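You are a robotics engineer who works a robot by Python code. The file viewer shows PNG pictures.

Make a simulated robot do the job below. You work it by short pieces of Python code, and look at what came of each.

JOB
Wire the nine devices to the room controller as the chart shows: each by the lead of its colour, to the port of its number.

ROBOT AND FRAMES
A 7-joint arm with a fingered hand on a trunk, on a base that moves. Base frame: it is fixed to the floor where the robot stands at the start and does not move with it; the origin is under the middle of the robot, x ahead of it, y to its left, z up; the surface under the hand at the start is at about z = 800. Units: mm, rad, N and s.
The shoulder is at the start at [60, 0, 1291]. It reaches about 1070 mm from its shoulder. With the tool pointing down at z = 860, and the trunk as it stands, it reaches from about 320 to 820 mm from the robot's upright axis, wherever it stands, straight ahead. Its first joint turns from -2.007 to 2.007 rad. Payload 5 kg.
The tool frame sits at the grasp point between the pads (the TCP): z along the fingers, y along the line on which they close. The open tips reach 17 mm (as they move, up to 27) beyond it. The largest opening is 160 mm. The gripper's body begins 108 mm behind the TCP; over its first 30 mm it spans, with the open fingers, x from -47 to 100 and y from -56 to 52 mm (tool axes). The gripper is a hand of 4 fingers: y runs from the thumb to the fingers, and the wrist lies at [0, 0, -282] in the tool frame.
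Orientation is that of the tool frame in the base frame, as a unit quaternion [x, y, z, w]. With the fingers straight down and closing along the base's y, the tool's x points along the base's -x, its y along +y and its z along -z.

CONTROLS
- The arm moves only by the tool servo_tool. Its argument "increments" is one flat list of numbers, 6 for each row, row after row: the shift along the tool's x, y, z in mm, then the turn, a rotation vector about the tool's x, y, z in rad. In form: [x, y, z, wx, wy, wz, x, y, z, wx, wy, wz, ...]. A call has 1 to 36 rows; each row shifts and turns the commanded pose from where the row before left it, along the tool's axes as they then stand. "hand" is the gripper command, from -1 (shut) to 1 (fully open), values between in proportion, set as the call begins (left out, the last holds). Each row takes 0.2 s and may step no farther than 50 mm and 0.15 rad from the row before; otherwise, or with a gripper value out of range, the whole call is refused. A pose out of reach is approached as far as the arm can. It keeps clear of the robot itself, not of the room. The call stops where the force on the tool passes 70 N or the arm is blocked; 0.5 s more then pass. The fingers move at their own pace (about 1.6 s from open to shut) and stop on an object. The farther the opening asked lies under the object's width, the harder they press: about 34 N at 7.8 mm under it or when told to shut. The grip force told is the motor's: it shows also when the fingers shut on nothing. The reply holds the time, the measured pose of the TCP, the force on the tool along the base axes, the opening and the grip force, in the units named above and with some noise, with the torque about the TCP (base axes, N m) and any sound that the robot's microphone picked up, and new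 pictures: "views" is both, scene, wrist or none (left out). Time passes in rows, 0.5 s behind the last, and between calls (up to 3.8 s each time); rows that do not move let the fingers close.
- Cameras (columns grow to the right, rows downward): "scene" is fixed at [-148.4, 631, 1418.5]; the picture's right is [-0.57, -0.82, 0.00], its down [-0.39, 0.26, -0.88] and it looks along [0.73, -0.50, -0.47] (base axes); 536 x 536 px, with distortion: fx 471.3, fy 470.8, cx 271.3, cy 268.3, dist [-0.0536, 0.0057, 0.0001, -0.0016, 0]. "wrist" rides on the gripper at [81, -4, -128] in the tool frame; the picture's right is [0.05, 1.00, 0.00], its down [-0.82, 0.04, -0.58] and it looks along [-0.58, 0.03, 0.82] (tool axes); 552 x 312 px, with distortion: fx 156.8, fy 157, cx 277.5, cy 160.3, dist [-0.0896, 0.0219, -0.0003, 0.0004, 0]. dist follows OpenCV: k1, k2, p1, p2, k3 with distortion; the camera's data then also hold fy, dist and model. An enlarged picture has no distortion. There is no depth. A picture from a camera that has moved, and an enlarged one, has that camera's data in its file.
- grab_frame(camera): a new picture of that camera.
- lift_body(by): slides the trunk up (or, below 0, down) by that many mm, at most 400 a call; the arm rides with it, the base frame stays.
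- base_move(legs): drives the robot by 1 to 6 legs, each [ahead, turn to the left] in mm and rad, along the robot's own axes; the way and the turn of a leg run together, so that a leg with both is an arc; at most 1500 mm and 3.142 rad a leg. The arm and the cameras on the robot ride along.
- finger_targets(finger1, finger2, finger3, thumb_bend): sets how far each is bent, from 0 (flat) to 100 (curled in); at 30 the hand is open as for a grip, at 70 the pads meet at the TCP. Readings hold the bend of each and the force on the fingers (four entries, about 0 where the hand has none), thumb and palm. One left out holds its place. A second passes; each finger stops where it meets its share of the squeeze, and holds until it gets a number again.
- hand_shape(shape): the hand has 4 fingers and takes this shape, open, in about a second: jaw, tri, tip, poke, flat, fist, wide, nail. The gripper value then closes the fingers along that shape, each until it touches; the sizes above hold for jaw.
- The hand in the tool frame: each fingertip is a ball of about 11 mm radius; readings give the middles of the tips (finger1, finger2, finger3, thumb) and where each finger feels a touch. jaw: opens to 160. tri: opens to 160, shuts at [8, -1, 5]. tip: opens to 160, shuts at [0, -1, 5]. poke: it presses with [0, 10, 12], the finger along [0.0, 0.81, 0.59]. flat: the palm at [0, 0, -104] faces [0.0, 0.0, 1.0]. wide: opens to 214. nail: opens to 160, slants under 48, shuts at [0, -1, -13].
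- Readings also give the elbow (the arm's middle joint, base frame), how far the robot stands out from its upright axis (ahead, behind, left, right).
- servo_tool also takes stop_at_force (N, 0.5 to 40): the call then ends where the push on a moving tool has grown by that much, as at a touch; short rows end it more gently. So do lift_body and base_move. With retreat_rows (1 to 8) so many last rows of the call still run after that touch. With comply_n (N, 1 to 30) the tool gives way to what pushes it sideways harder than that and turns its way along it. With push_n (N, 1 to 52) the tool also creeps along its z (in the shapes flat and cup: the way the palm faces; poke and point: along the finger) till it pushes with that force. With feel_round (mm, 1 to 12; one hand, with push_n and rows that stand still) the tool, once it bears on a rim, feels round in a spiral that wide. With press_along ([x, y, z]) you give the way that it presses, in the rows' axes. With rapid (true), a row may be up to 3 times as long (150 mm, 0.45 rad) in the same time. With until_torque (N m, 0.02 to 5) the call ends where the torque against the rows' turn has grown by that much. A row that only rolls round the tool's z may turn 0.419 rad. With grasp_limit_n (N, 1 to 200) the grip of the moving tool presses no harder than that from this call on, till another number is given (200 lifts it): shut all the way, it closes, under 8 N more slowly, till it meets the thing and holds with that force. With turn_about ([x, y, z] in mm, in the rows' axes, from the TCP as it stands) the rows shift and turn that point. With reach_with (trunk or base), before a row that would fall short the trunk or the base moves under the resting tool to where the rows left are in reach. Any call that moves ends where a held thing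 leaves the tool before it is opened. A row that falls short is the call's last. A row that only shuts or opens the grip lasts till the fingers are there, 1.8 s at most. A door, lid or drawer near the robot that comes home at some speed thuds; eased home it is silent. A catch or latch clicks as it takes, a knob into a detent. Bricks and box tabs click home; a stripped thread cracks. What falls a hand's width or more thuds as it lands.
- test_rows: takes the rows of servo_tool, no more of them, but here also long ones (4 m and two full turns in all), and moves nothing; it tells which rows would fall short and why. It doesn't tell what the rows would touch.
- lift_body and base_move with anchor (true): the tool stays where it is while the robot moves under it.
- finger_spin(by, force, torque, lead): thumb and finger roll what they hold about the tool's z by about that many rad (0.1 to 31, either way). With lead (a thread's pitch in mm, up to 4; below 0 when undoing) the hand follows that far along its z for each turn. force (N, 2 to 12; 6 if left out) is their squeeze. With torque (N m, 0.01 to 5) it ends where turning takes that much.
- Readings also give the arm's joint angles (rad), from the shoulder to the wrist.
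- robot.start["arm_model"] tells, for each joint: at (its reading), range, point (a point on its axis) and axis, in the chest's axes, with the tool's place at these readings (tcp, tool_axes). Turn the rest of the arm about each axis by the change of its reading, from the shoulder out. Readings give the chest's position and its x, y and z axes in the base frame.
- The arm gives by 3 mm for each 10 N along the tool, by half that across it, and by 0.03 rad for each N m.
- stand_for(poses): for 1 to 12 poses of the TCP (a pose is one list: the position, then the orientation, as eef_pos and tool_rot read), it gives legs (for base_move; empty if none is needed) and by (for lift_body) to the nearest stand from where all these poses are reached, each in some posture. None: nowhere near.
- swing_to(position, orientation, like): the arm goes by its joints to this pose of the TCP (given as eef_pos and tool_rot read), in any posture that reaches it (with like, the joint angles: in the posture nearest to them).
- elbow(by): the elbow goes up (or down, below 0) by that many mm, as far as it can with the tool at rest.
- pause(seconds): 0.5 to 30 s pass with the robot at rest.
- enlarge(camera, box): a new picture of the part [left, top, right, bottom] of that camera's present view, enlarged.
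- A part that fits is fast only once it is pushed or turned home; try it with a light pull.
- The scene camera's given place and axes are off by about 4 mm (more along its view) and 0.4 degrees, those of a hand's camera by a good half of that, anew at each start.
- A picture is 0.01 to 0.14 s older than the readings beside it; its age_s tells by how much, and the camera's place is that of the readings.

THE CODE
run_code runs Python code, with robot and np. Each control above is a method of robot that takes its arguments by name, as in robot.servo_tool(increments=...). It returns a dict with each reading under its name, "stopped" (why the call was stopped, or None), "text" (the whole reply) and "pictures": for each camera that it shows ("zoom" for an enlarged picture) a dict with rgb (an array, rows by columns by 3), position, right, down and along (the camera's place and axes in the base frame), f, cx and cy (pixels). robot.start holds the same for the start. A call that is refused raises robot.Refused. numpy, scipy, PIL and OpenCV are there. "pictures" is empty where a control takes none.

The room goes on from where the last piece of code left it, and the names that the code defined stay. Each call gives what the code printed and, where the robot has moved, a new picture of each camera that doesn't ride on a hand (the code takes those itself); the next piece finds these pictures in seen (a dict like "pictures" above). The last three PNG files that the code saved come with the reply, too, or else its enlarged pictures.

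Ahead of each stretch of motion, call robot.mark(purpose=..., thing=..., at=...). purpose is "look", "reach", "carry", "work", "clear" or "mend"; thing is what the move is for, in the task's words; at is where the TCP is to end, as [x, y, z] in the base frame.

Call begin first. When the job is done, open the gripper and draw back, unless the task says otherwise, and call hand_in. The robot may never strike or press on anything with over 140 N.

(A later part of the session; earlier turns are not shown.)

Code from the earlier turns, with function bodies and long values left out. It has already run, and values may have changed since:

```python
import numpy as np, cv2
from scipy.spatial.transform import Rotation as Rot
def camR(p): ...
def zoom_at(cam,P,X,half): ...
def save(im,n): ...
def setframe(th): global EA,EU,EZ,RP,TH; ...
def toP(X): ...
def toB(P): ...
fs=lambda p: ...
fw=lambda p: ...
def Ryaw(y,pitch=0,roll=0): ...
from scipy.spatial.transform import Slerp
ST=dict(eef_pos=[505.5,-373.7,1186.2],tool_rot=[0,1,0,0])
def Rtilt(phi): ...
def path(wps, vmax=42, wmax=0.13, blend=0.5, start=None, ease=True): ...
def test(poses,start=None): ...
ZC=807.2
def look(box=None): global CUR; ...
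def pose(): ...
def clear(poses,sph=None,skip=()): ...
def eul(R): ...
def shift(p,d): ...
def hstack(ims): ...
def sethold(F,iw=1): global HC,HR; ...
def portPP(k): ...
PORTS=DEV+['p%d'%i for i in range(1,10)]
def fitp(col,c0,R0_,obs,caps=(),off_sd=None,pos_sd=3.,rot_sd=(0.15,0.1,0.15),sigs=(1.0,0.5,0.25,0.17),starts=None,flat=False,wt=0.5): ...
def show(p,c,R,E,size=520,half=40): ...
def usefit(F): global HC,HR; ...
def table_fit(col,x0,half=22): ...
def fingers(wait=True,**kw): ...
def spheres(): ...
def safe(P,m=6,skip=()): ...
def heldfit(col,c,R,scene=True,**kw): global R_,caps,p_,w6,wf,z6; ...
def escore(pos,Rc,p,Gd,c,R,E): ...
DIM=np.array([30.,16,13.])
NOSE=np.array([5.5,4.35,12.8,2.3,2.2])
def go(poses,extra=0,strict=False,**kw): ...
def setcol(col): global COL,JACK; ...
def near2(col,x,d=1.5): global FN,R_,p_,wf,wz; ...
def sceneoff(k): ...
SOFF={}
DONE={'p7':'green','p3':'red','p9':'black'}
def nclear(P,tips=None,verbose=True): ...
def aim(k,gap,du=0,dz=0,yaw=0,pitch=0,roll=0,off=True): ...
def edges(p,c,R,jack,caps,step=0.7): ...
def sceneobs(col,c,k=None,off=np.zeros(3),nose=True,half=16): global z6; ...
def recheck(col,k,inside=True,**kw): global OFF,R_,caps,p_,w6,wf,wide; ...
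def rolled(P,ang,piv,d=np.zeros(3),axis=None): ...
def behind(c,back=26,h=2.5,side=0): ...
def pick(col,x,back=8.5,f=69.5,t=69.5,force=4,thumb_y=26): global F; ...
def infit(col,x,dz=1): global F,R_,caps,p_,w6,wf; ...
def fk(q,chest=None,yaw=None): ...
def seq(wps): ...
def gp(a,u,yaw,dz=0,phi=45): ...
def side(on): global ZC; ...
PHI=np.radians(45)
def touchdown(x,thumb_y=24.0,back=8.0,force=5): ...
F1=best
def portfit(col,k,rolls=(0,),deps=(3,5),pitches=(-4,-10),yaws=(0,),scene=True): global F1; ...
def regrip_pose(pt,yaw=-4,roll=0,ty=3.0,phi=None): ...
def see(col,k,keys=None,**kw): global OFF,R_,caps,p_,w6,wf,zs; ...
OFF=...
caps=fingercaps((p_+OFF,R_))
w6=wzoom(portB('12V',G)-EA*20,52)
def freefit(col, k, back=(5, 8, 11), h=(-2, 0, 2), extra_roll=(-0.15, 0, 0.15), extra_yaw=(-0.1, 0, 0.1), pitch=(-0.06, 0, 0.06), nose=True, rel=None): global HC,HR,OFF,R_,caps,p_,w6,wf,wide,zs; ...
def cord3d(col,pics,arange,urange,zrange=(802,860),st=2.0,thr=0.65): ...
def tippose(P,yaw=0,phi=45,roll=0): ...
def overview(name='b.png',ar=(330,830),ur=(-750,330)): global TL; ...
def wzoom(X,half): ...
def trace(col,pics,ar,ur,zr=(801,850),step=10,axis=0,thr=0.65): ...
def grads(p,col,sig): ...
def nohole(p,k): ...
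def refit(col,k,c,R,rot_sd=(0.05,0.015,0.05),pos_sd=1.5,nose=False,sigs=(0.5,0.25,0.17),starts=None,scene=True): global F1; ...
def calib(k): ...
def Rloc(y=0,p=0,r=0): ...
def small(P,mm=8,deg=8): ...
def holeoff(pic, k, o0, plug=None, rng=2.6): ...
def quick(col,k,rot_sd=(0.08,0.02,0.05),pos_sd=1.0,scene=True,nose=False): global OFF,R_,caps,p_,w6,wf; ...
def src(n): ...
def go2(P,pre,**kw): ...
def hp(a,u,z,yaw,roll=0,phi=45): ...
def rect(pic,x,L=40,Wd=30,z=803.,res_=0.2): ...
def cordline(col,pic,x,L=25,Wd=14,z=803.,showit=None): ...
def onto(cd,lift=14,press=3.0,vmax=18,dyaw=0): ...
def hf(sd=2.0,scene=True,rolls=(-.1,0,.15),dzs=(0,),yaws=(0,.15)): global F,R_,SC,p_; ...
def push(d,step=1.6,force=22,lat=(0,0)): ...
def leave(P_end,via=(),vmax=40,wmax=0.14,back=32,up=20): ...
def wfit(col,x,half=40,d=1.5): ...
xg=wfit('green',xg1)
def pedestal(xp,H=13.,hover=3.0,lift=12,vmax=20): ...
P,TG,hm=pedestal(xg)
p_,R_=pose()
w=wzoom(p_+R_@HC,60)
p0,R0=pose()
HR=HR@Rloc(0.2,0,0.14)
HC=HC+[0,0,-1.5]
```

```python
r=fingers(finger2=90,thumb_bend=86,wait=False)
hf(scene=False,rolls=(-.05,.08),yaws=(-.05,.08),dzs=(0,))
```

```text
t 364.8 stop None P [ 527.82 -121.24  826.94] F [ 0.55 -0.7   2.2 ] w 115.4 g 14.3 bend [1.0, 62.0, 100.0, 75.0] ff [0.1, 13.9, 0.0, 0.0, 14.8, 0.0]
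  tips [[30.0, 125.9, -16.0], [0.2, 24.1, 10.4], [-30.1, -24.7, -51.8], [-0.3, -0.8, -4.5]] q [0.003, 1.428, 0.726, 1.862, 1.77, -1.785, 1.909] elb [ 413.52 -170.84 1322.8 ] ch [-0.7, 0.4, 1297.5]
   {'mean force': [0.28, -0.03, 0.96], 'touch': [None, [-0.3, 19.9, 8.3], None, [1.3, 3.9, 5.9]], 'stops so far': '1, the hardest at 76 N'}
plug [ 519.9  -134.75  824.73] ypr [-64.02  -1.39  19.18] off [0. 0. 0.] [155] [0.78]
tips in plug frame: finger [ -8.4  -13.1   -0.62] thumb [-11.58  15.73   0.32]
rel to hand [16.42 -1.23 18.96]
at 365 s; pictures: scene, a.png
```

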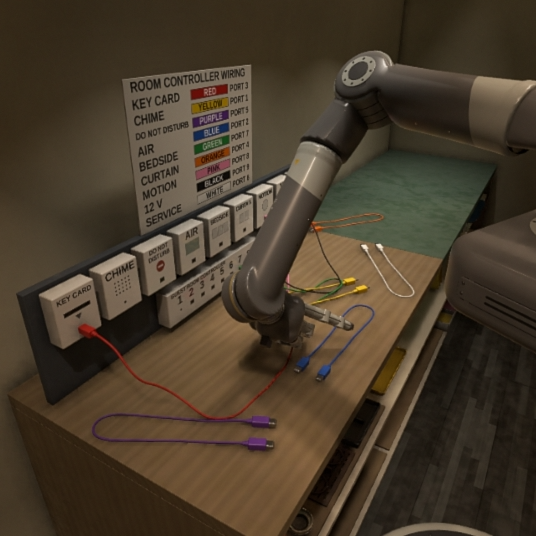

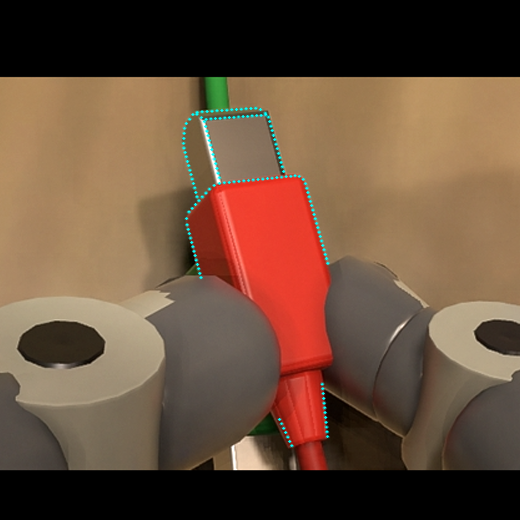

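```python
print(SOFF); o=sceneoff('p3'); 
A=aim('p3',8); p0,R0=pose(); Rm=Slerp([0,1],Rot.from_matrix([R0,A[1]]))
P=safe(path([(p0+EZ*28+EA*15,Rm(0.08).as_matrix()),(A[0]-EA*70+EZ*12,Rm(0.8).as_matrix()),(A[0]-EA*18,A[1]),A],vmax=30,wmax=0.13),m=5); print(len(P),test(P)['text'][:40],nclear(aim('p3',-13)))
if o is not None: SOFF['p3']=o
```

```text
{'p9': array([ 0.29, -0.12, -0.07]), 'p8': array([-0.21,  0.11,  0.05]), 'MOT': array([-0.71,  0.35,  0.3 ]), '12V': array([-0.03, -0.08,  0.06]), 'KEY': array([0., 0., 0.])}
scene holes [('AIR', 1.08), ('p1', 1.09), ('p2', 1.03), ('p3', 1.03), ('p4', 1.03), ('p5', 1.03)] off [0.03 0.06 0.07]
{'table': (19.3, 'f2tip', 0), 'ctrl': (32.8, 'thdip', 11)}
12 every row is in reach
fingertips at the last pose, as now bent (base frame): [[719.0, 105.0, 913.0], [707.0, 188.0, 843.0], [634.0, 231.0, 844.0], [694.0, 212.0, 843.0]]
12 every row is in reach
fingertips at the  {}
at 365 s; pictures: scene, 1557_zoom.png
```

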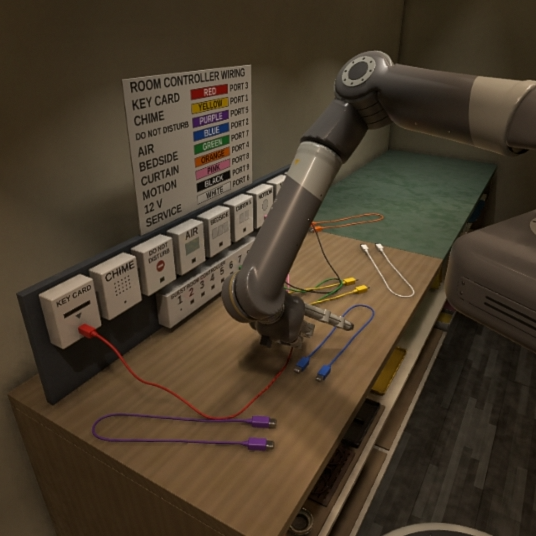

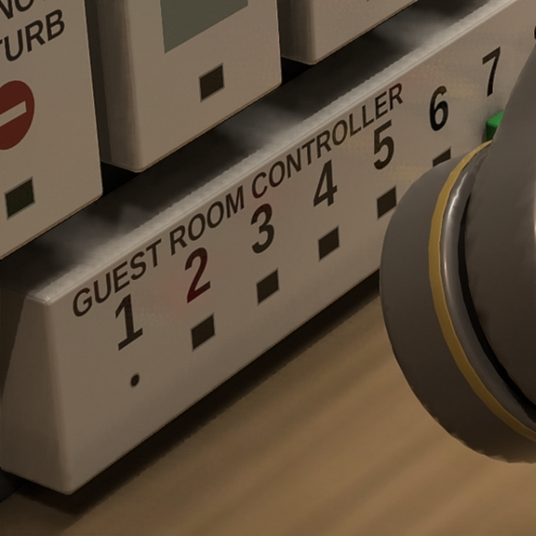

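```python
for k in PORTS: SOFF.setdefault(k,np.zeros(3))
robot.mark(purpose='carry',thing='red plug to port 3',at=[float(v) for v in A[0]])
r=go(P); SC=robot.grab_frame(camera='scene')['pictures']['scene']
recheck('red','p3',inside=False,starts=[np.r_[0,0,0,a,0,b] for a in(-.06,.06) for b in(-.06,.06)],nose=True)
```

```text
t 367.8 stop None P [ 718.2  -106.    840.07] F [-0.72  0.12 -0.8 ] w 115.4 g 14.2 bend [1.0, 62.0, 100.0, 76.0] ff [0.1, 14.1, 0.1, 0.1, 14.3, 0.0]
  tips [[30.0, 125.9, -16.0], [0.2, 24.1, 10.4], [-30.1, -24.7, -51.8], [0.2, 0.5, -2.2]] q [0.061, 1.403, 0.668, 1.772, 0.958, -1.36, 0.82] elb [ 404.81 -192.16 1324.6 ] ch [-0.2, -0.2, 1291.0]
   {'touch': [None, [0.4, 19.5, 7.9], None, [0.9, 3.7, 5.1]], "joints allow a turn about the tool's z of": [2.269, -6.283], 'stops so far': '1, the hardest at 76 N'}
holes [('p1', np.float64(1.04)), ('p2', np.float64(0.97)), ('p3', np.float64(1.0)), ('p4', np.float64(1.02)), ('p5', np.float64(1.02)), ('p6', np.float64(1.0))] off [ 1.45 -0.44  0.51] res [-0.04 -0.28  0.07 -0.02 -0.01 -0.11  0.01  0.03 -0.03  0.12  0.01  0.11]
predicted [-6.86 -1.83 -3.04] [ 0.11 -0.07  0.06]
ypr [ 0.16 -1.28 -0.04] [152, 107] [0.69, 0.02] tip [-6.89 -1.78 -2.67]
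tips in plug frame: finger [ -8.39 -13.12  -0.24] thumb [-10.04  13.58   0.13]
at 368 s; pictures: scene, a.png
```

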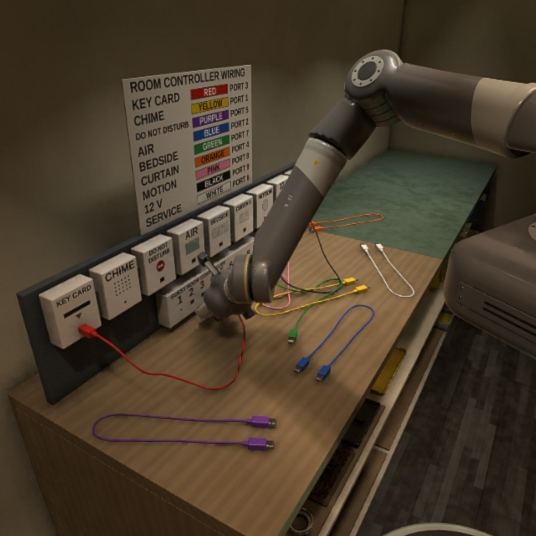

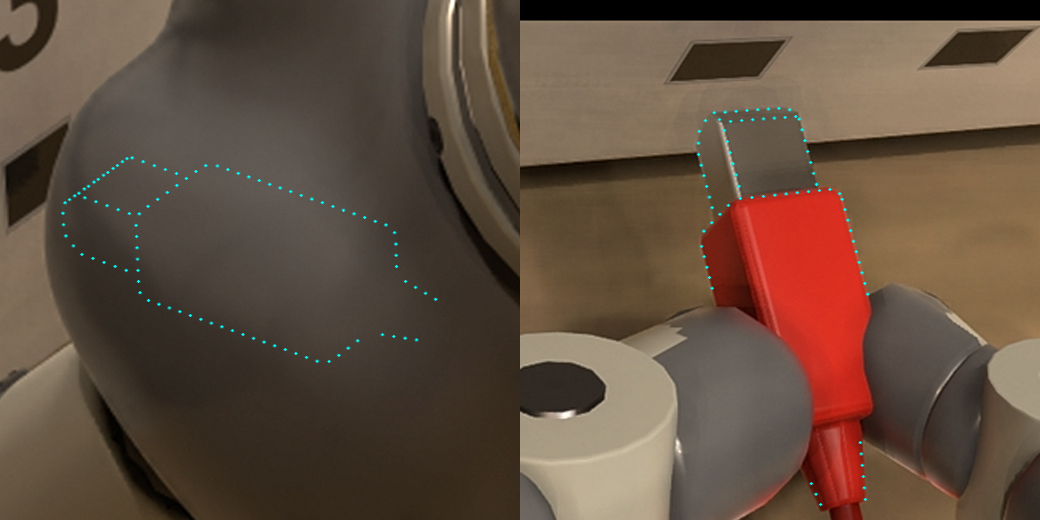

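```python
c,R=F1['c'].copy(),F1['R'].copy(); res_=[]
for ro in(-8,-4,0,4):
  for dz in(-1.5,1.5):
    Fx=fitp('red',c+EZ*dz,R@Rloc(0,0,np.radians(ro)),[nohole(shift(fw(w6),OFF),'p3')],caps,pos_sd=2,rot_sd=(0.1,0.05,0.08),sigs=(0.5,0.25,0.17))
    res_.append(Fx); print(ro,dz,round(Fx['cost'],1),Fx['n'],Fx['q'],eul(Fx['R']),toP(Fx['c']+Fx['R'][:,0]*27.8)-portPP('p3'))
Fb=min(res_,key=lambda f:f['cost']); pic=shift(fw(wzoom(c-OFF+EA*10,30)),OFF)
save(hstack([show(pic,Fb['c']+EA*12,Fb['R'],(np.zeros((0,3)),),half=22),show(pic,Fb['c']+EA*12,Fb['R'],(Fb['E'][0][0][::2]-[12,0,0],),half=22)]),'a.png')
```

```text
-8 -1.5 -49.8 [136] [0.74] [-0.03 -1.2  -4.94] [-7.02 -1.64 -2.35]
-8 1.5 -51.7 [137] [0.76] [-0.16 -0.93 -4.96] [-7.18 -1.45 -2.02]
-4 -1.5 -51.6 [153] [0.68] [ 0.43 -1.72 -0.18] [-6.73 -1.93 -2.94]
-4 1.5 -52.0 [137] [0.76] [-0.2  -0.86 -4.73] [-7.24 -1.37 -1.89]
0 -1.5 -51.2 [152] [0.68] [ 0.5  -1.7   0.06] [-6.63 -2.01 -3.13]
0 1.5 -51.3 [137] [0.75] [-0.01 -1.16 -4.54] [-7.17 -1.42 -2.  ]
4 -1.5 -51.0 [152] [0.68] [ 0.52 -1.76  0.05] [-6.68 -1.96 -3.04]
4 1.5 -52.0 [152] [0.69] [ 0.2  -1.32  0.2 ] [-6.95 -1.7  -2.55]
at 368 s; pictures: a.png
```

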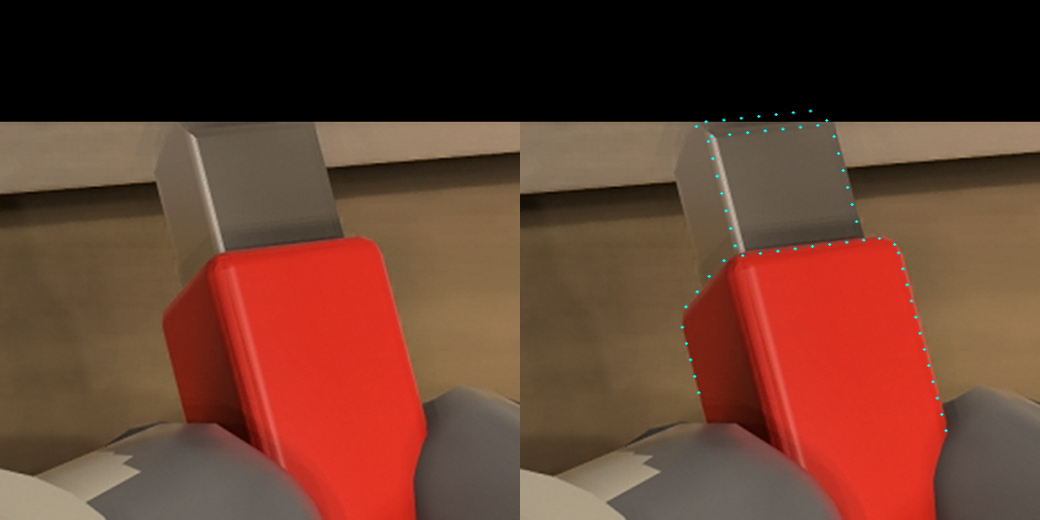

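```python
Fm=dict(c=(res_[3]['c']+2*res_[7]['c'])/3,R=Slerp([0,1],Rot.from_matrix([res_[7]['R'],res_[3]['R']]))(0.33).as_matrix()); usefit(Fm)
P=small([aim('p3',g) for g in(5,3,1,-1,-3,-5,-7)]); safe(P,m=2)
robot.mark(purpose='work',thing='red plug into port 3',at=[float(v) for v in aim('p3',-12.8)[0]])
r=go(P,stop_at_force=5)
recheck('red','p3',scene=False)
```

```text
{'table': (28.5, 'thdip', 0), 'ctrl': (17.8, 'thdip', 6), 'dev': (33.5, 'cam', 6)}
t 369.6 stop None P [ 731.22 -104.39  844.83] F [-3.95  0.53  0.1 ] w 115.1 g 14.4 bend [1.0, 62.0, 100.0, 76.0] ff [0.0, 13.9, 0.0, 0.1, 14.6, 0.1]
  tips [[30.0, 125.9, -16.0], [0.1, 24.5, 10.0], [-30.1, -24.7, -51.8], [0.4, 0.1, -3.5]] q [0.058, 1.386, 0.682, 1.737, 0.986, -1.292, 0.756] elb [ 401.93 -189.36 1331.5 ] ch [-0.3, -0.1, 1290.9]
   {'touch': [None, [-0.2, 20.0, 8.5], None, [0.4, 3.7, 6.7]], "joints allow a turn about the tool's z of": [2.443, -6.283], 'stops so far': '1, the hardest at 76 N'}
holes [('p1', np.float64(0.99)), ('p2', np.float64(0.96)), ('p4', np.float64(0.99)), ('p5', np.float64(0.97)), ('p6', np.float64(0.96))] off [ 1.5  -0.17  0.05] res [-0.11 -0.23  0.09 -0.04  0.13 -0.02 -0.01  0.11 -0.06  0.08]
predicted [6.05 0.18 0.84] [-0.06  0.2  -0.27]
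ypr [-0.07  0.65  0.08] [97] [0.88] tip [ 5.81 -0.05  0.56]
tips in plug frame: finger [ -8.42 -13.34  -0.6 ] thumb [-10.28  14.45   0.78]
at 370 s; pictures: scene, a.png
```

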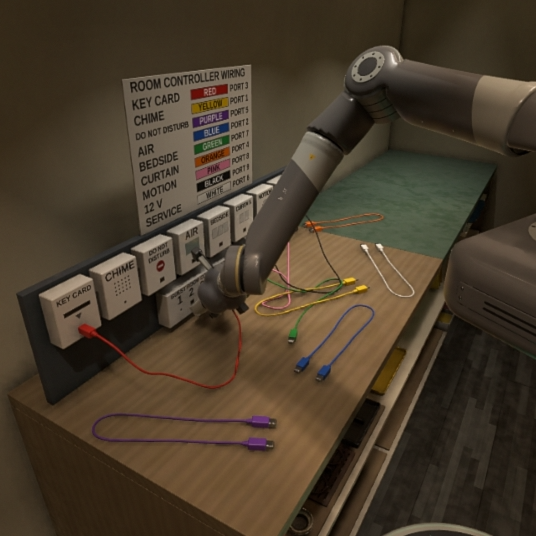

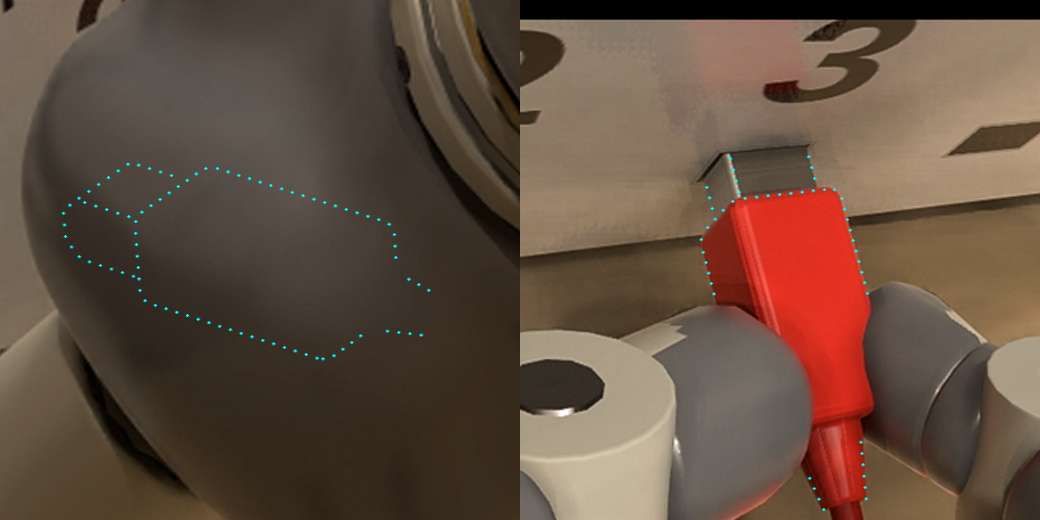

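```python
p0,R0=pose(); r=go([(p0+EA*d+EU*min(d,8)*0.2-EZ*min(d,3)*0.15,R0) for d in(2,4,6,8,9.5,11,12)],extra=1)
def depth(k,col=None,**kw):
    kw.setdefault('deps',(8,10,11.5,12.8)); kw.setdefault('pitches',(2,-1)); kw.setdefault('yaws',(-2,2)); kw.setdefault('scene',False)
    see(col or COL,k,**kw); return toP(F1['c']+F1['R'][:,0]*(DIM[0]/2+NOSE[2]))-portPP(k)
d=depth('p3')
```

```text
t 371.2 stop None P [ 739.73 -101.42  844.67] F [-9.97 -0.28 -1.2 ] w 113.9 g 14.0 bend [1.0, 62.0, 100.0, 78.0] ff [0.0, 14.2, 0.0, 0.1, 14.0, 0.0]
  tips [[30.0, 125.9, -16.0], [0.1, 24.5, 10.0], [-30.1, -24.7, -51.8], [-0.1, 1.3, -3.2]] q [0.042, 1.393, 0.682, 1.702, 1.0, -1.272, 0.733] elb [ 406.85 -185.49 1329.2 ] ch [-0.7, -0.3, 1290.9]
   {'touch': [None, [0.2, 20.8, 7.9], None, [0.0, 4.6, 6.5]], "joints allow a turn about the tool's z of": [2.443, -6.283], 'heard': 'snap', 'stops so far': '1, the hardest at 76 N'}
holes [('p1', np.float64(0.98)), ('p2', np.float64(0.97)), ('p4', np.float64(0.97)), ('p5', np.float64(0.97)), ('p6', np.float64(0.95))] off [ 1.86 -1.   -0.7 ] res [-0.05 -0.09  0.06  0.03  0.02  0.02  0.    0.05 -0.03 -0.03]
ypr [-0.6  -1.95 -1.48] tip [12.42 -0.    0.49] [1.09] [54]
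tips in plug frame: finger [ -6.22 -11.56  -0.26] thumb [-8.61 14.95  1.84]
at 371 s; pictures: scene, a.png
```

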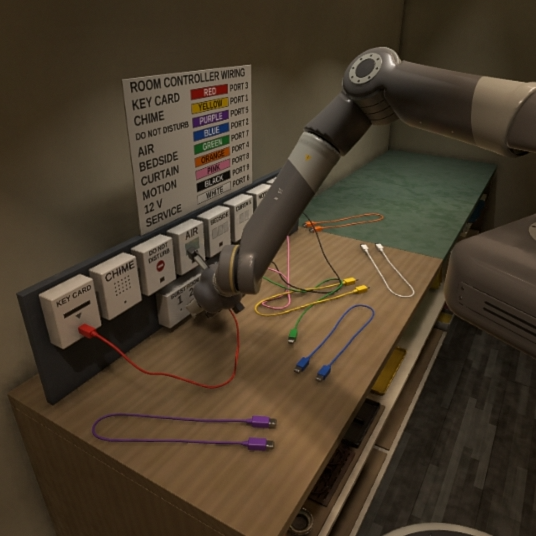

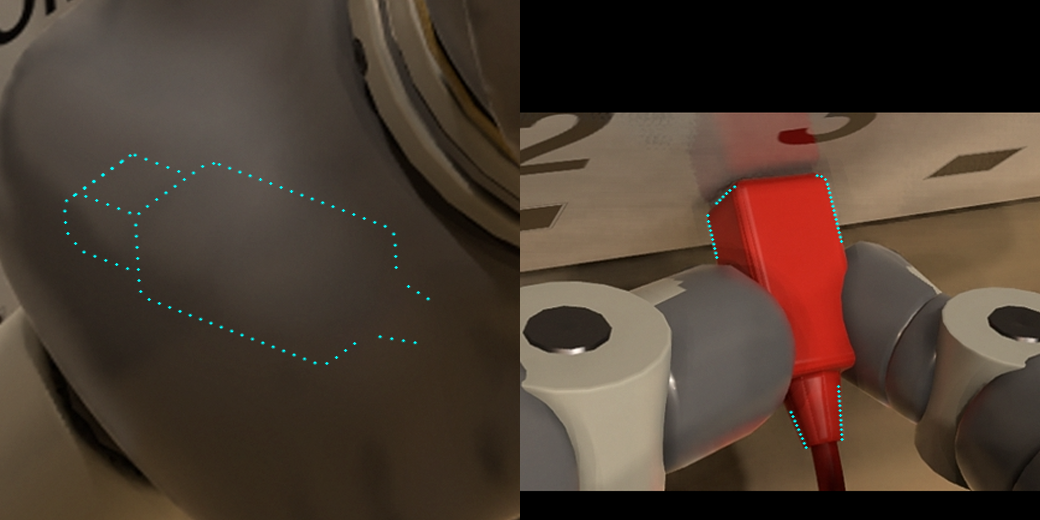

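```python
def pulltest(k,back,fwd=0.0,lat=0.0):
    p0,R0=pose(); ds=([fwd] if fwd else [])+[-back*0.45,-back*0.8,-back]
    r=go([(p0+EA*d+EU*(lat*max(-d,0)/back),R0) for d in ds],extra=2); f=toP(np.array(r['mean force']))
    d=depth(k,deps=(11,12.8) if COL not in('black','yellow') else (NOSE[2]-2,NOSE[2]),yaws=(0,)); print('pull',f,'depth',d); return r,f,d
r,f,d=pulltest('p3',7.0,fwd=1.0,lat=-0.5)
if d[0]>12 and f[0]>2 and 'heard' not in r:
    robot.mark(purpose='clear',thing='red plug at port 3',at=[float(v) for v in p0-EA*60])
    r=fingers(finger2=56,thumb_bend=64,wait=False); DONE['p3']='red'
```

```text
t 372.5 stop None P [ 740.43 -103.49  845.04] F [ 4.72 -0.78 -0.7 ] w 114.6 g 13.2 bend [1.0, 62.0, 100.0, 78.0] ff [0.0, 13.3, 0.1, 0.0, 12.6, 0.0]
  tips [[30.0, 125.9, -16.0], [0.1, 24.5, 10.0], [-30.1, -24.7, -51.8], [0.5, 0.1, -4.0]] q [0.047, 1.389, 0.682, 1.714, 0.99, -1.276, 0.744] elb [ 406.24 -184.65 1328.6 ] ch [1.2, -0.1, 1289.3]
   {'mean force': [2.76, 0.83, -0.06], 'touch': [None, [-0.1, 20.8, 7.8], None, [-0.2, 5.0, 3.2]], "joints allow a turn about the tool's z of": [2.443, -6.283], 'stops so far': '1, the hardest at 76 N'}
holes [('p1', np.float64(0.97)), ('p2', np.float64(0.98)), ('p4', np.float64(1.0)), ('p5', np.float64(1.0)), ('p6', np.float64(0.98))] off [-0.02  0.34 -0.67] res [-0.15 -0.27  0.08 -0.09  0.12 -0.    0.05  0.11 -0.15  0.16]
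ypr [-0.56 -1.17 -1.37] tip [12.41 -0.05  0.29] [1.12] [53]
tips in plug frame: finger [ -7.25 -12.23  -0.07] thumb [-9.54 15.69  2.53]
pull [ 2.85 -0.42 -0.06] depth [12.41 -0.05  0.29]
t 373.8 stop None P [ 738.28 -101.64  844.25] F [-1.89  0.45 -0.3 ] w 139.0 g 0.5 bend [1.0, 56.0, 100.0, 63.0] ff [0.0, 0.0, 0.1, 0.0, 1.4, 0.0]
  tips [[30.0, 125.9, -16.0], [-1.0, 38.4, 8.3], [-30.1, -24.7, -51.8], [-0.1, -24.4, 3.3]] q [0.047, 1.389, 0.681, 1.717, 0.993, -1.278, 0.744] elb [ 406.24 -184.65 1328.6 ] ch [0.4, 0.3, 1290.7]
   {'mean force': [-0.5, -0.71, -0.23], 'touch': [None, None, None, [8.0, -26.6, 18.3]], 'stops so far': '1, the hardest at 76 N'}
at 374 s; pictures: scene, a.png
```

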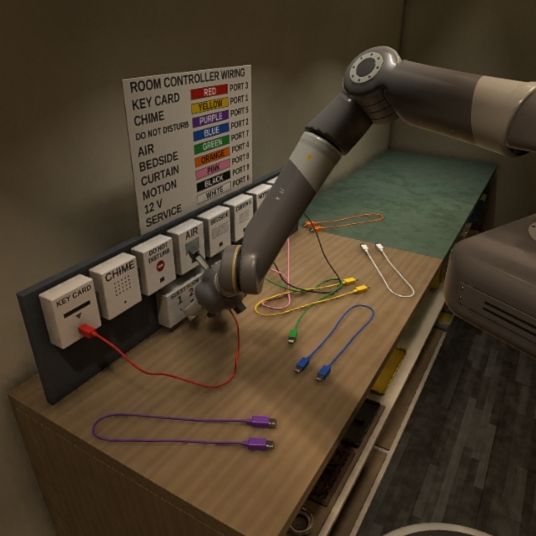

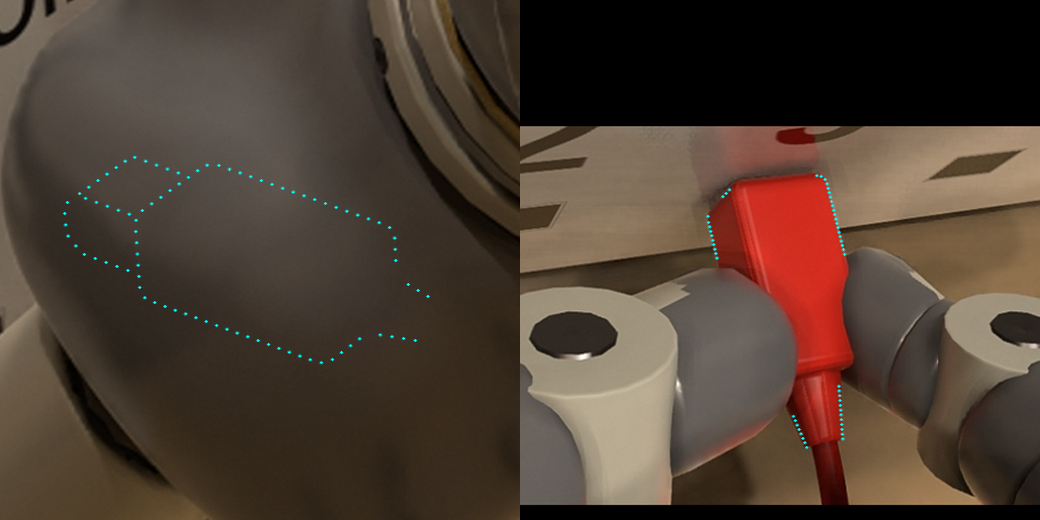

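```python
setcol('white'); SC=robot.grab_frame(camera='scene')['pictures']['scene']
x,im=table_fit('white',[552,-655,-0.95],half=14); x2,im2=table_fit('white',[512,-685,-0.95],half=14); save(hstack([im,im2]),'b.png')
E=gp(*x,dz=16); E0=gp(*x,dz=70); p0,R0=pose(); Rm=Slerp([0,1],Rot.from_matrix([R0,E[1]]))
V=[(toB([560,-230,950]),Rm(0.35).as_matrix()),(toB([490,-480,950]),Rm(0.8).as_matrix())]
P=leave([E0,E],V,vmax=45,up=30); clear(P[1:],spheres()); print(len(P),test(P)['text'][:200])
```

```text
white [ 550.48 -646.66   -0.88] n [130] rms 0.40
white [ 511.82 -684.26   -1.14] n [169] rms 0.78
{'table': (14.3, 'f2tip', 17)}
19 every row is in reach
fingertips at the last pose, as now bent (base frame): [[715.0, -464.0, 865.0], [749.0, -383.0, 827.0], [719.0, -299.0, 849.0], [773.0, -326.0, 831.0]]
19 every row is in reach
fingertips at the last pose, as now bent (base frame): [[715.0, -464.0, 865.0], [749.0, -383.0, 827.0], [719.0, -299.0, 849.0], [773.0, -326.0, 831.0]]
at 374 s; pictures: scene, b.png
```

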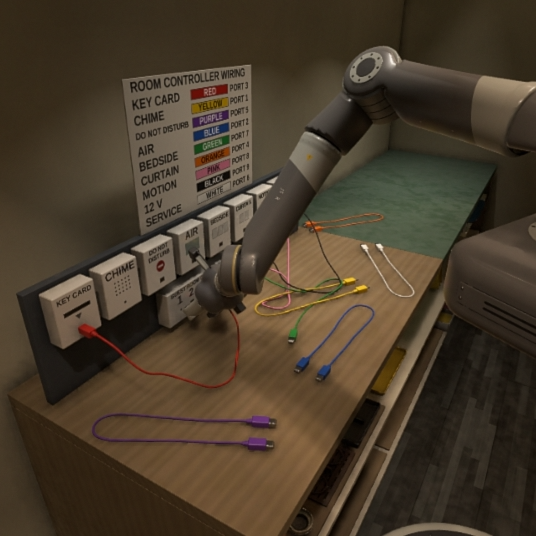

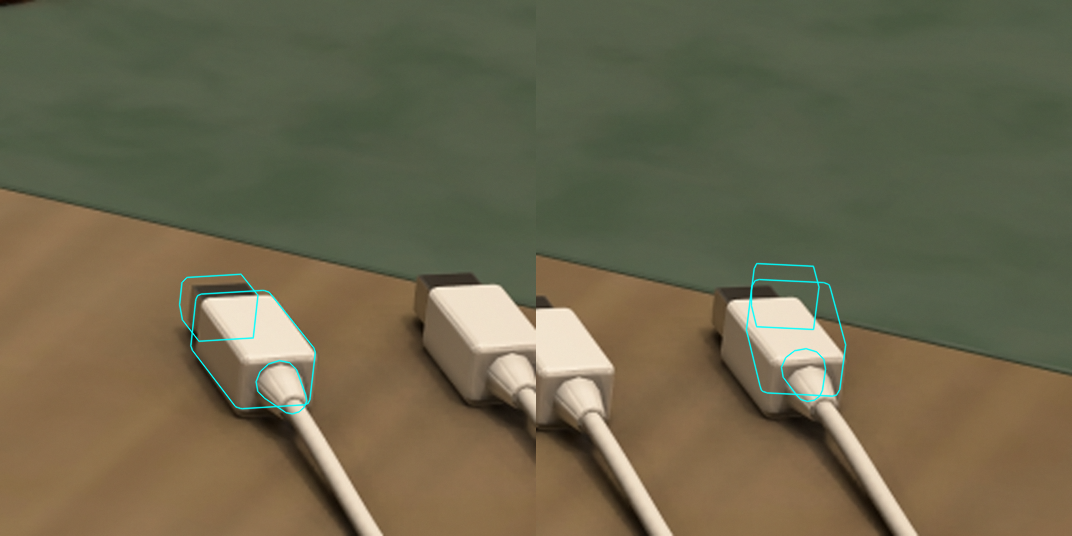

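```python
def sfit(col,x,half=14,d=4.,dy=0.08):
    c=toB([x[0],x[1],ZC]); R=Ryaw(x[2]); z=fs(zoom_at('scene',SC,c,half)); jack=col in('yellow','black'); Gd=grads(z,col,3.0); E=edges(z,c,R,jack,[]); cand=[]
    for da in np.arange(-3*d,3*d+.1,d/3):
        for db in np.arange(-2*d,2*d+.1,d/4):
            for k in(-2,-1,0,1,2):
                cc=c+R[:,0]*da+R[:,1]*db; cand.append((escore(z['position'],camR(z),z,Gd,cc,Ryaw(x[2]+k*dy),E).sum(),da,db,k))
    cand.sort(reverse=True); st=[np.r_[R[:,0]*a+R[:,1]*b,0,0,k*dy] for _,a,b,k in cand[:4]]
    Fx=fitp(col,c,R,[z],[],starts=st,flat=True,pos_sd=10,rot_sd=(.1,.1,.3),sigs=(1.0,0.5,0.3)); cP=toP(Fx['c']); xx=np.array([cP[0],cP[1],np.radians(eul(Fx['R'])[0])])
    print(col,xx,np.degrees(xx[2]).round(1),Fx['n'],Fx['q']); return xx,Fx['ims'][0]
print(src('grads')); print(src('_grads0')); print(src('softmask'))
x,im=sfit('white',[549,-643,-0.92]); x2,im2=sfit('white',[512,-675,-0.92]); save(hstack([im,im2]),'b.png')
```

```text
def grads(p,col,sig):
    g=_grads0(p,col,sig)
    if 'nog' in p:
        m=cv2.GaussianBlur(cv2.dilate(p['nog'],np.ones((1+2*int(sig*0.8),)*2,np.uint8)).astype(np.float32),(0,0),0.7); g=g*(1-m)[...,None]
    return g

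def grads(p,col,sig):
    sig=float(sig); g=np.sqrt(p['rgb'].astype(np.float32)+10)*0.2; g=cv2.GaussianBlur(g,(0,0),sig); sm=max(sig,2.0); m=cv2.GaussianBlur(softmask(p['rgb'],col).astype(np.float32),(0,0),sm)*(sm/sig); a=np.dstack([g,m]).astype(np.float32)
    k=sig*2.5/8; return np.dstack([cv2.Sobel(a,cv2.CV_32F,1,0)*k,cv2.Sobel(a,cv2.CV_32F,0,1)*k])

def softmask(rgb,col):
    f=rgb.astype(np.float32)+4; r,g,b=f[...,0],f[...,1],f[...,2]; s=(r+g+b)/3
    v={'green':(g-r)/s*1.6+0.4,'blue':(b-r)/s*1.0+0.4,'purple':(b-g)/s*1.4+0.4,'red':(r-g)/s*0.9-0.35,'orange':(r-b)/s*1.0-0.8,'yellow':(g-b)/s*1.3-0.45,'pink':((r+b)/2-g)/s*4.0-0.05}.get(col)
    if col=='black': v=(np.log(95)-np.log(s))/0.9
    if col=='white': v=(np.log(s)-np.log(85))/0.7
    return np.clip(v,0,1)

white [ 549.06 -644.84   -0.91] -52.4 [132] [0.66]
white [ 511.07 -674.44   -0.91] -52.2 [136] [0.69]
at 374 s; pictures: b.png
```

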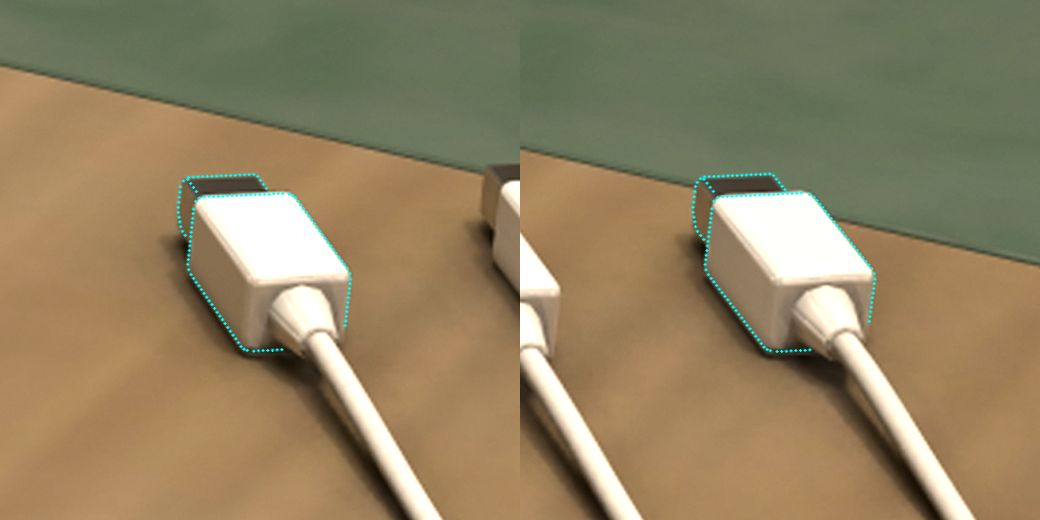

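```python
E=gp(*x,dz=16); E0=gp(*x,dz=70); p0,R0=pose(); Rm=Slerp([0,1],Rot.from_matrix([R0,E[1]]))
V=[(toB([560,-230,950]),Rm(0.35).as_matrix()),(toB([490,-480,950]),Rm(0.8).as_matrix())]
P=leave([E0,E],V,vmax=45,up=30); safe(P[1:])
robot.mark(purpose='reach',thing='white plug',at=[float(v) for v in E[0]])
r=go(P); r=fingers(finger2=64,thumb_bend=63.5,wait=False)
x0=x.copy(); x=near2('white',x,d=2.5); x2=wfit('white',x2+(x-x0),d=2)
```

```text
{'table': (14.3, 'f2tip', 17)}
t 378.2 stop None P [ 536.53 -638.64  832.71] F [-0.77  0.25 -0.7 ] w 139.9 g 0.1 bend [1.0, 56.0, 100.0, 64.0] ff [0.0, 0.2, 0.0, 0.1, 0.0, 0.1]
  tips [[30.0, 125.9, -16.0], [0.2, 38.3, 6.9], [-30.1, -24.7, -51.8], [0.0, -25.1, 3.3]] q [0.791, 1.335, 0.478, 1.452, 0.593, -0.511, 0.815] elb [ 195.47 -384.17 1349.2 ] ch [0.5, 0.2, 1290.4]
   {"joints allow a turn about the tool's z of": [2.618, -5.585], 'stops so far': '1, the hardest at 76 N'}
t 379.0 stop None P [ 536.76 -638.34  832.6 ] F [-0.98  0.02  0.  ] w 141.3 g 0.2 bend [1.0, 64.0, 100.0, 63.0] ff [0.0, 0.0, 0.0, 0.0, 0.1, 0.0]
  tips [[30.0, 125.9, -16.0], [0.1, 22.4, 6.6], [-30.1, -24.7, -51.8], [0.5, -27.4, 4.7]] q [0.791, 1.335, 0.478, 1.452, 0.593, -0.511, 0.815] elb [ 197.68 -384.88 1348.7 ] ch [0.5, 0.1, 1290.3]
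   {'mean force': [0.17, -0.09, 0.03], 'stops so far': '1, the hardest at 76 N'}
white [ 547.25 -644.55   -0.91] 807.4820053429207 [192] [0.94] tips in plug frame: finger [ -6.78 -26.89  20.46] thumb [-7.45 22.91 22.22]
white [ 509.06 -673.91   -0.88] -50.17310551008529 [80] [0.76]
at 379 s; pictures: scene, a.png, b.png
```

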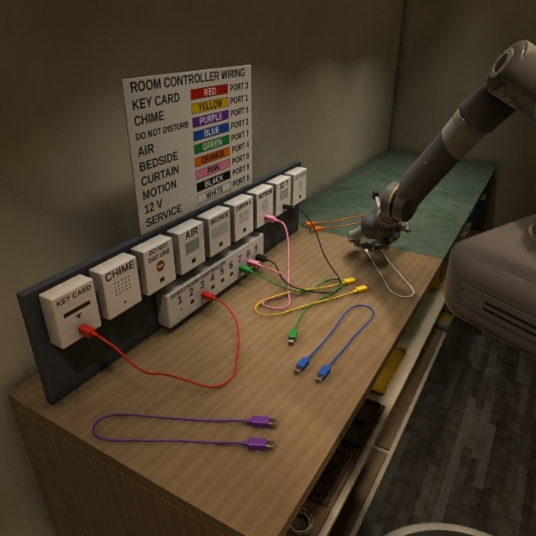

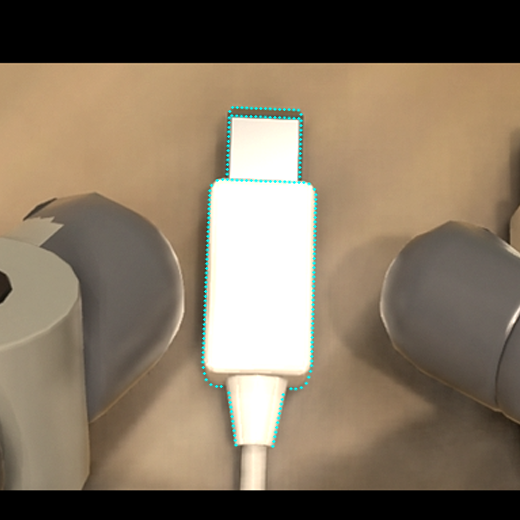

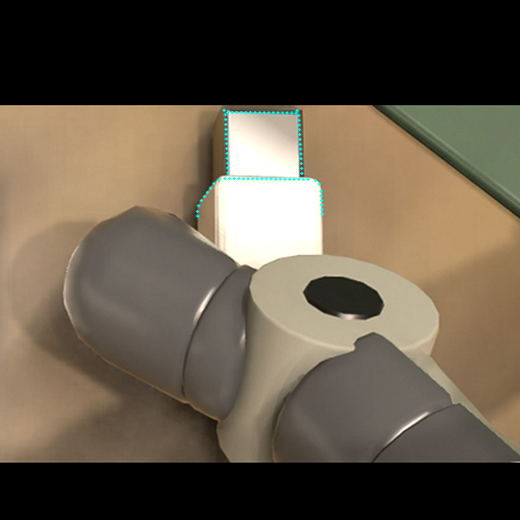

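```python
x2=np.array([509.2,-674.0,np.radians(-52)])
F=pick('white',x,back=8.5,thumb_y=26.5)
```

```text
t 381.2 stop stopped in row 7: the force on the tool changed by as much as was asked; the commanded pose now lies on the row's line, as far along as the tool got P [ 538.45 -633.43  818.69] F [-1.21  0.24  2.4 ] w 142.5 g 0.6 bend [1.0, 64.0, 100.0, 63.0] ff [0.0, 0.1, 0.0, 0.0, 1.7, 0.0]
  tips [[30.0, 125.9, -16.0], [-0.6, 22.3, 7.1], [-30.1, -24.7, -51.8], [0.5, -27.4, 4.7]] q [0.782, 1.368, 0.478, 1.431, 0.578, -0.524, 0.819] elb [ 198.49 -383.16 1335.2 ] ch [0.3, 0.1, 1290.3]
   {'touch': [None, None, None, [-8.9, -31.2, 19.3]], "joints allow a turn about the tool's z of": [2.443, -5.411], 'stops so far': '1, the hardest at 76 N', 'stopped in row 7': "the force on the tool changed by as much as was asked; the commanded pose now lies on the row's line, as far along as the tool got"}
t 382.4 stop None P [ 538.37 -633.78  819.23] F [-0.32  0.48  3.9 ] w 133.3 g 11.6 bend [1.0, 67.0, 100.0, 70.0] ff [0.1, 9.4, 0.1, 0.0, 13.2, 0.0]
  tips [[30.0, 125.9, -16.0], [0.5, 15.8, 8.4], [-30.1, -24.7, -51.8], [-0.6, -17.9, 6.8]] q [0.787, 1.368, 0.483, 1.436, 0.569, -0.524, 0.82] elb [ 199.74 -381.21 1334.  ] ch [0.1, 0.3, 1290.4]
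   {'mean force': [0.13, 0.98, 3.21], 'touch': [None, [-0.1, 8.2, 8.6], None, [-2.7, -10.2, 11.1]], 'stops so far': '1, the hardest at 76 N'}
plug [ 547.23 -645.    808.04] ypr [-51.86   1.51  -3.26] [145] [0.89]
tips in plug frame: finger [ -8.2  -16.14   4.48] thumb [-10.02  17.5    6.72]
at 382 s; pictures: scene, a.png
```

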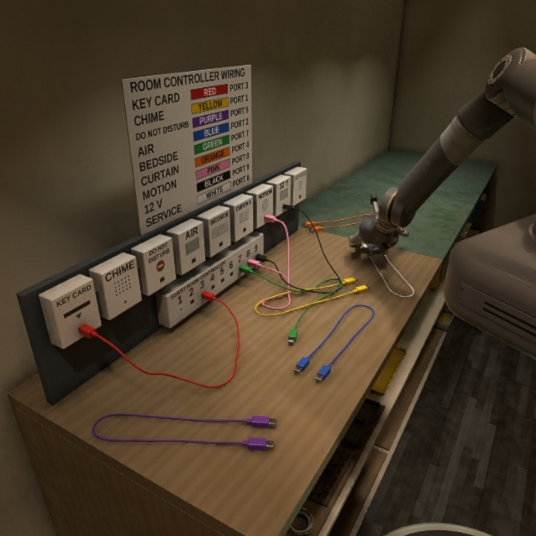

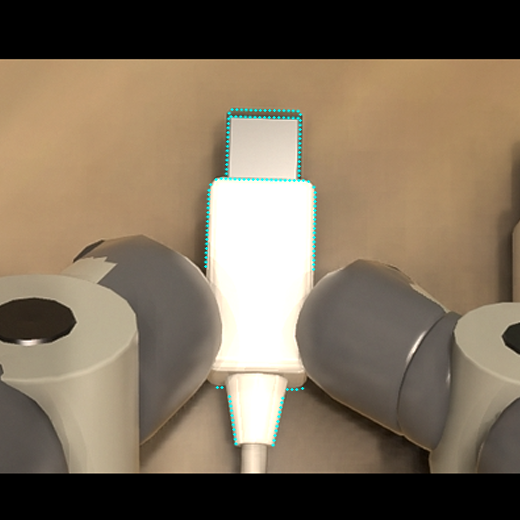

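```python
def deepen(xp,H=13.,slide=5.0,pre=1.2,lift=10,vmax=20,thing=''):
    global HC,HR
    P,TG,hm=pedestal(xp,H,hover=2.5,lift=lift,vmax=vmax); safe(P); P+=[(TG[0]+EZ*d,TG[1]) for d in(1.5,-1,-slide*0.65,-slide)]
    robot.mark(purpose='work',thing=thing or COL+' plug',at=[float(v) for v in P[-1][0]])
    r=go2(P,EZ*pre); p_,R_=pose(); Rp=TG[1]@HR; print('err',(p_-TG[0])@Rp)
    c=p_+R_@HC; c[2]=ZC+H+0.2; HC=(c-p_)@R_; HR=R_.T@Ryaw(np.radians(eul(R_@HR)[0])); return r
r=deepen(x2)
hf(scene=False,rolls=(0,),yaws=(-.04,.04),sd=0.8)
```

```text
{'table': (7.2, 'thtip', 0)}
t 384.9 stop None P [ 507.26 -670.59  833.17] F [-0.98 -0.2  11.3 ] w 134.5 g 11.3 bend [1.0, 68.0, 100.0, 70.0] ff [0.1, 11.6, 0.1, 0.1, 11.1, 0.0]
  tips [[30.0, 125.9, -16.0], [-0.1, 15.8, 7.0], [-30.1, -24.7, -51.8], [0.0, -19.0, 6.9]] q [0.859, 1.354, 0.48, 1.414, 0.497, -0.449, 0.799] elb [ 170.83 -394.01 1339.3 ] ch [-0.6, 1.5, 1290.4]
   {'touch': [None, [-0.2, 7.4, 6.7], None, [0.0, -8.2, 6.4]], "joints allow a turn about the tool's z of": [2.618, -5.585], 'stops so far': '1, the hardest at 76 N'}
err [1.28 0.53 1.48]
plug [ 517.56 -682.13  820.5 ] ypr [-53.74  -0.01  -1.39] off [0. 0. 0.] [153] [0.75]
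tips in plug frame: finger [-10.04 -17.33   7.32] thumb [-11.02  17.44   8.19]
rel to hand [-1.62  0.38 -1.21]
at 385 s; pictures: scene, a.png
```

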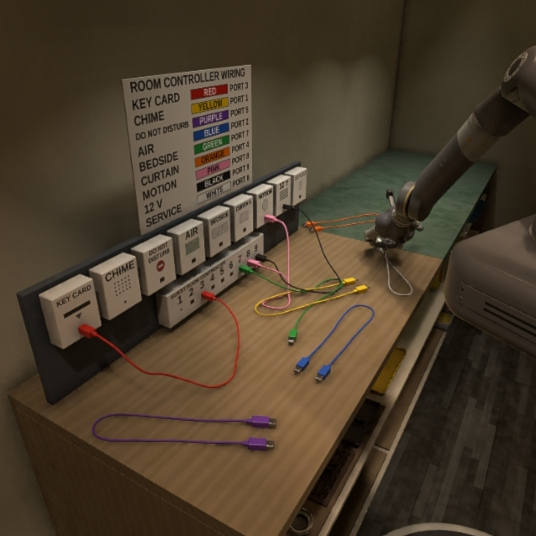

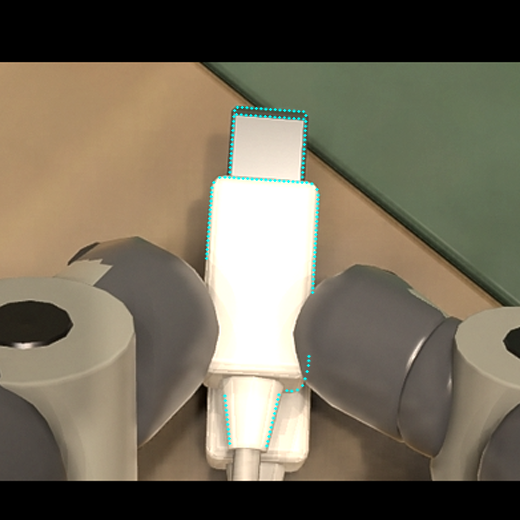

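```python
r=fingers(finger2=66.5,thumb_bend=67.5,wait=False); p_,R_=pose(); c=F['c'].copy(); c[2]=ZC+13.2; HC=(c-p_)@R_
hf(scene=False,rolls=(0,),yaws=(-.04,.04),sd=0.8)
```

```text
t 386.2 stop None P [ 507.15 -668.45  826.35] F [-0.35 -0.5   0.  ] w 135.2 g 0.1 bend [1.0, 66.0, 100.0, 67.0] ff [0.0, 0.3, 0.0, 0.1, 0.3, 0.0]
  tips [[30.0, 125.9, -16.0], [0.0, 19.2, 6.6], [-30.1, -24.7, -51.8], [-0.1, -19.9, 4.2]] q [0.853, 1.361, 0.476, 1.408, 0.501, -0.443, 0.798] elb [ 172.74 -389.94 1336.7 ] ch [-1.5, 0.2, 1289.3]
   {'mean force': [-0.01, -0.13, 2.12], 'touch': [None, None, None, [-0.8, -7.4, 4.2]], 'stops so far': '1, the hardest at 76 N'}
plug [ 515.89 -681.21  820.01] ypr [-56.78   7.56  -1.06] off [0. 0. 0.] [172] [0.88]
tips in plug frame: finger [ -9.38 -19.09   0.15] thumb [-14.51  19.71   1.7 ]
rel to hand [-4.69  7.59 -0.88]
at 386 s; pictures: scene, a.png
```

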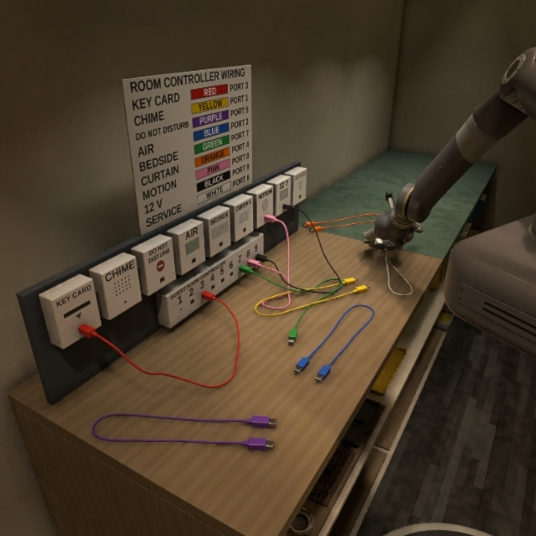

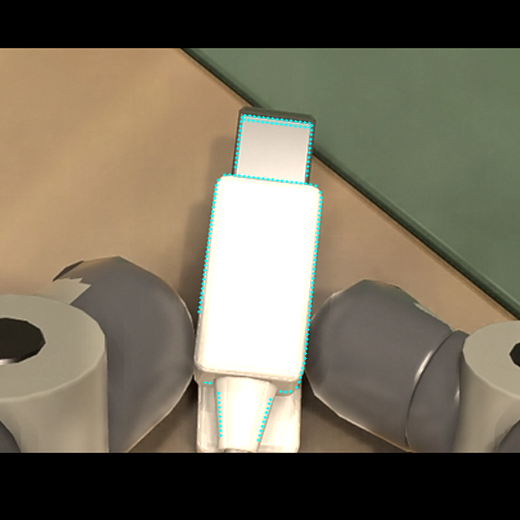

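```python
def hf(sd=1.5,scene=False,rolls=(0,),dzs=(0,),yaws=(0,),psd=0.04):
    global F,p_,R_,SC
    look(); p_,R_=pose(); SC=robot.grab_frame(camera='scene')['pictures']['scene']; Rg=R_@HR
    f,t=np.array(ST['fingertips'][1]),np.array(ST['fingertips'][3]); hc=HC.copy(); m=(f+t)/2
    hc=hc+HR[:,1]*((m-hc)@HR[:,1]+0.5)
    st=[np.r_[0,0,dz,a,0,b] for a in rolls for dz in dzs for b in yaws]
    F=heldfit(COL,p_+R_@hc,Rg,scene=scene,pos_sd=sd,rot_sd=(0.15,psd,0.15),sigs=(1.2,.6,.3,.17),starts=st); sethold(F)
    print('rel to hand',eul(Ryaw(0)@Rtilt(PHI)@HR))
cw=F['c'].copy(); cw[2]=ZC+13.1; Rw=Ryaw(np.radians(-56.8))
p0,R0=pose(); r=go([(p0+Rw[:,0]*3.2+EZ*0.5,R0)])
r=fingers(finger2=75,thumb_bend=72,wait=False); p_,R_=pose(); HC=(cw-p_)@R_; HR=R_.T@Rw
hf(rolls=(0,.12),yaws=(0,.12))
```

```text
t 386.9 stop None P [ 508.54 -672.11  825.92] F [0.62 0.37 0.2 ] w 133.3 g 1.1 bend [1.0, 66.0, 100.0, 66.0] ff [0.0, 1.0, 0.0, 0.0, 1.0, 0.1]
  tips [[30.0, 125.9, -16.0], [0.4, 18.7, 6.3], [-30.1, -24.7, -51.8], [0.0, -18.7, 2.1]] q [0.848, 1.363, 0.471, 1.396, 0.504, -0.433, 0.792] elb [ 176.98 -391.05 1336.7 ] ch [-1.7, 0.2, 1289.3]
   {'touch': [None, [-0.2, 10.2, 6.4], None, [-0.4, -5.9, 3.9]], "joints allow a turn about the tool's z of": [2.618, -5.585], 'stops so far': '1, the hardest at 76 N'}
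t 387.8 stop None P [ 508.53 -672.1   826.24] F [-0.48 -0.55  1.  ] w 129.3 g 12.0 bend [1.0, 65.0, 100.0, 70.0] ff [0.1, 12.1, 0.1, 0.1, 12.3, 0.0]
  tips [[30.0, 125.9, -16.0], [-0.3, 19.6, 7.3], [-30.1, -24.7, -51.8], [-0.7, -14.0, 5.2]] q [0.848, 1.363, 0.471, 1.396, 0.504, -0.435, 0.792] elb [ 176.98 -391.05 1336.7 ] ch [-1.6, 0.3, 1289.3]
   {'mean force': [-0.1, 0.24, 0.68], 'touch': [None, [0.0, 12.0, 7.4], None, [0.2, -4.0, 4.9]], 'stops so far': '1, the hardest at 76 N'}
plug [ 514.46 -686.52  820.25] ypr [-53.87   2.69  -0.28] off [0. 0. 0.] [148] [0.78]
tips in plug frame: finger [ -9.62 -15.74   0.13] thumb [-12.44  17.79   1.29]
rel to hand [-1.7   2.7  -0.16]
at 388 s; pictures: scene, a.png
```

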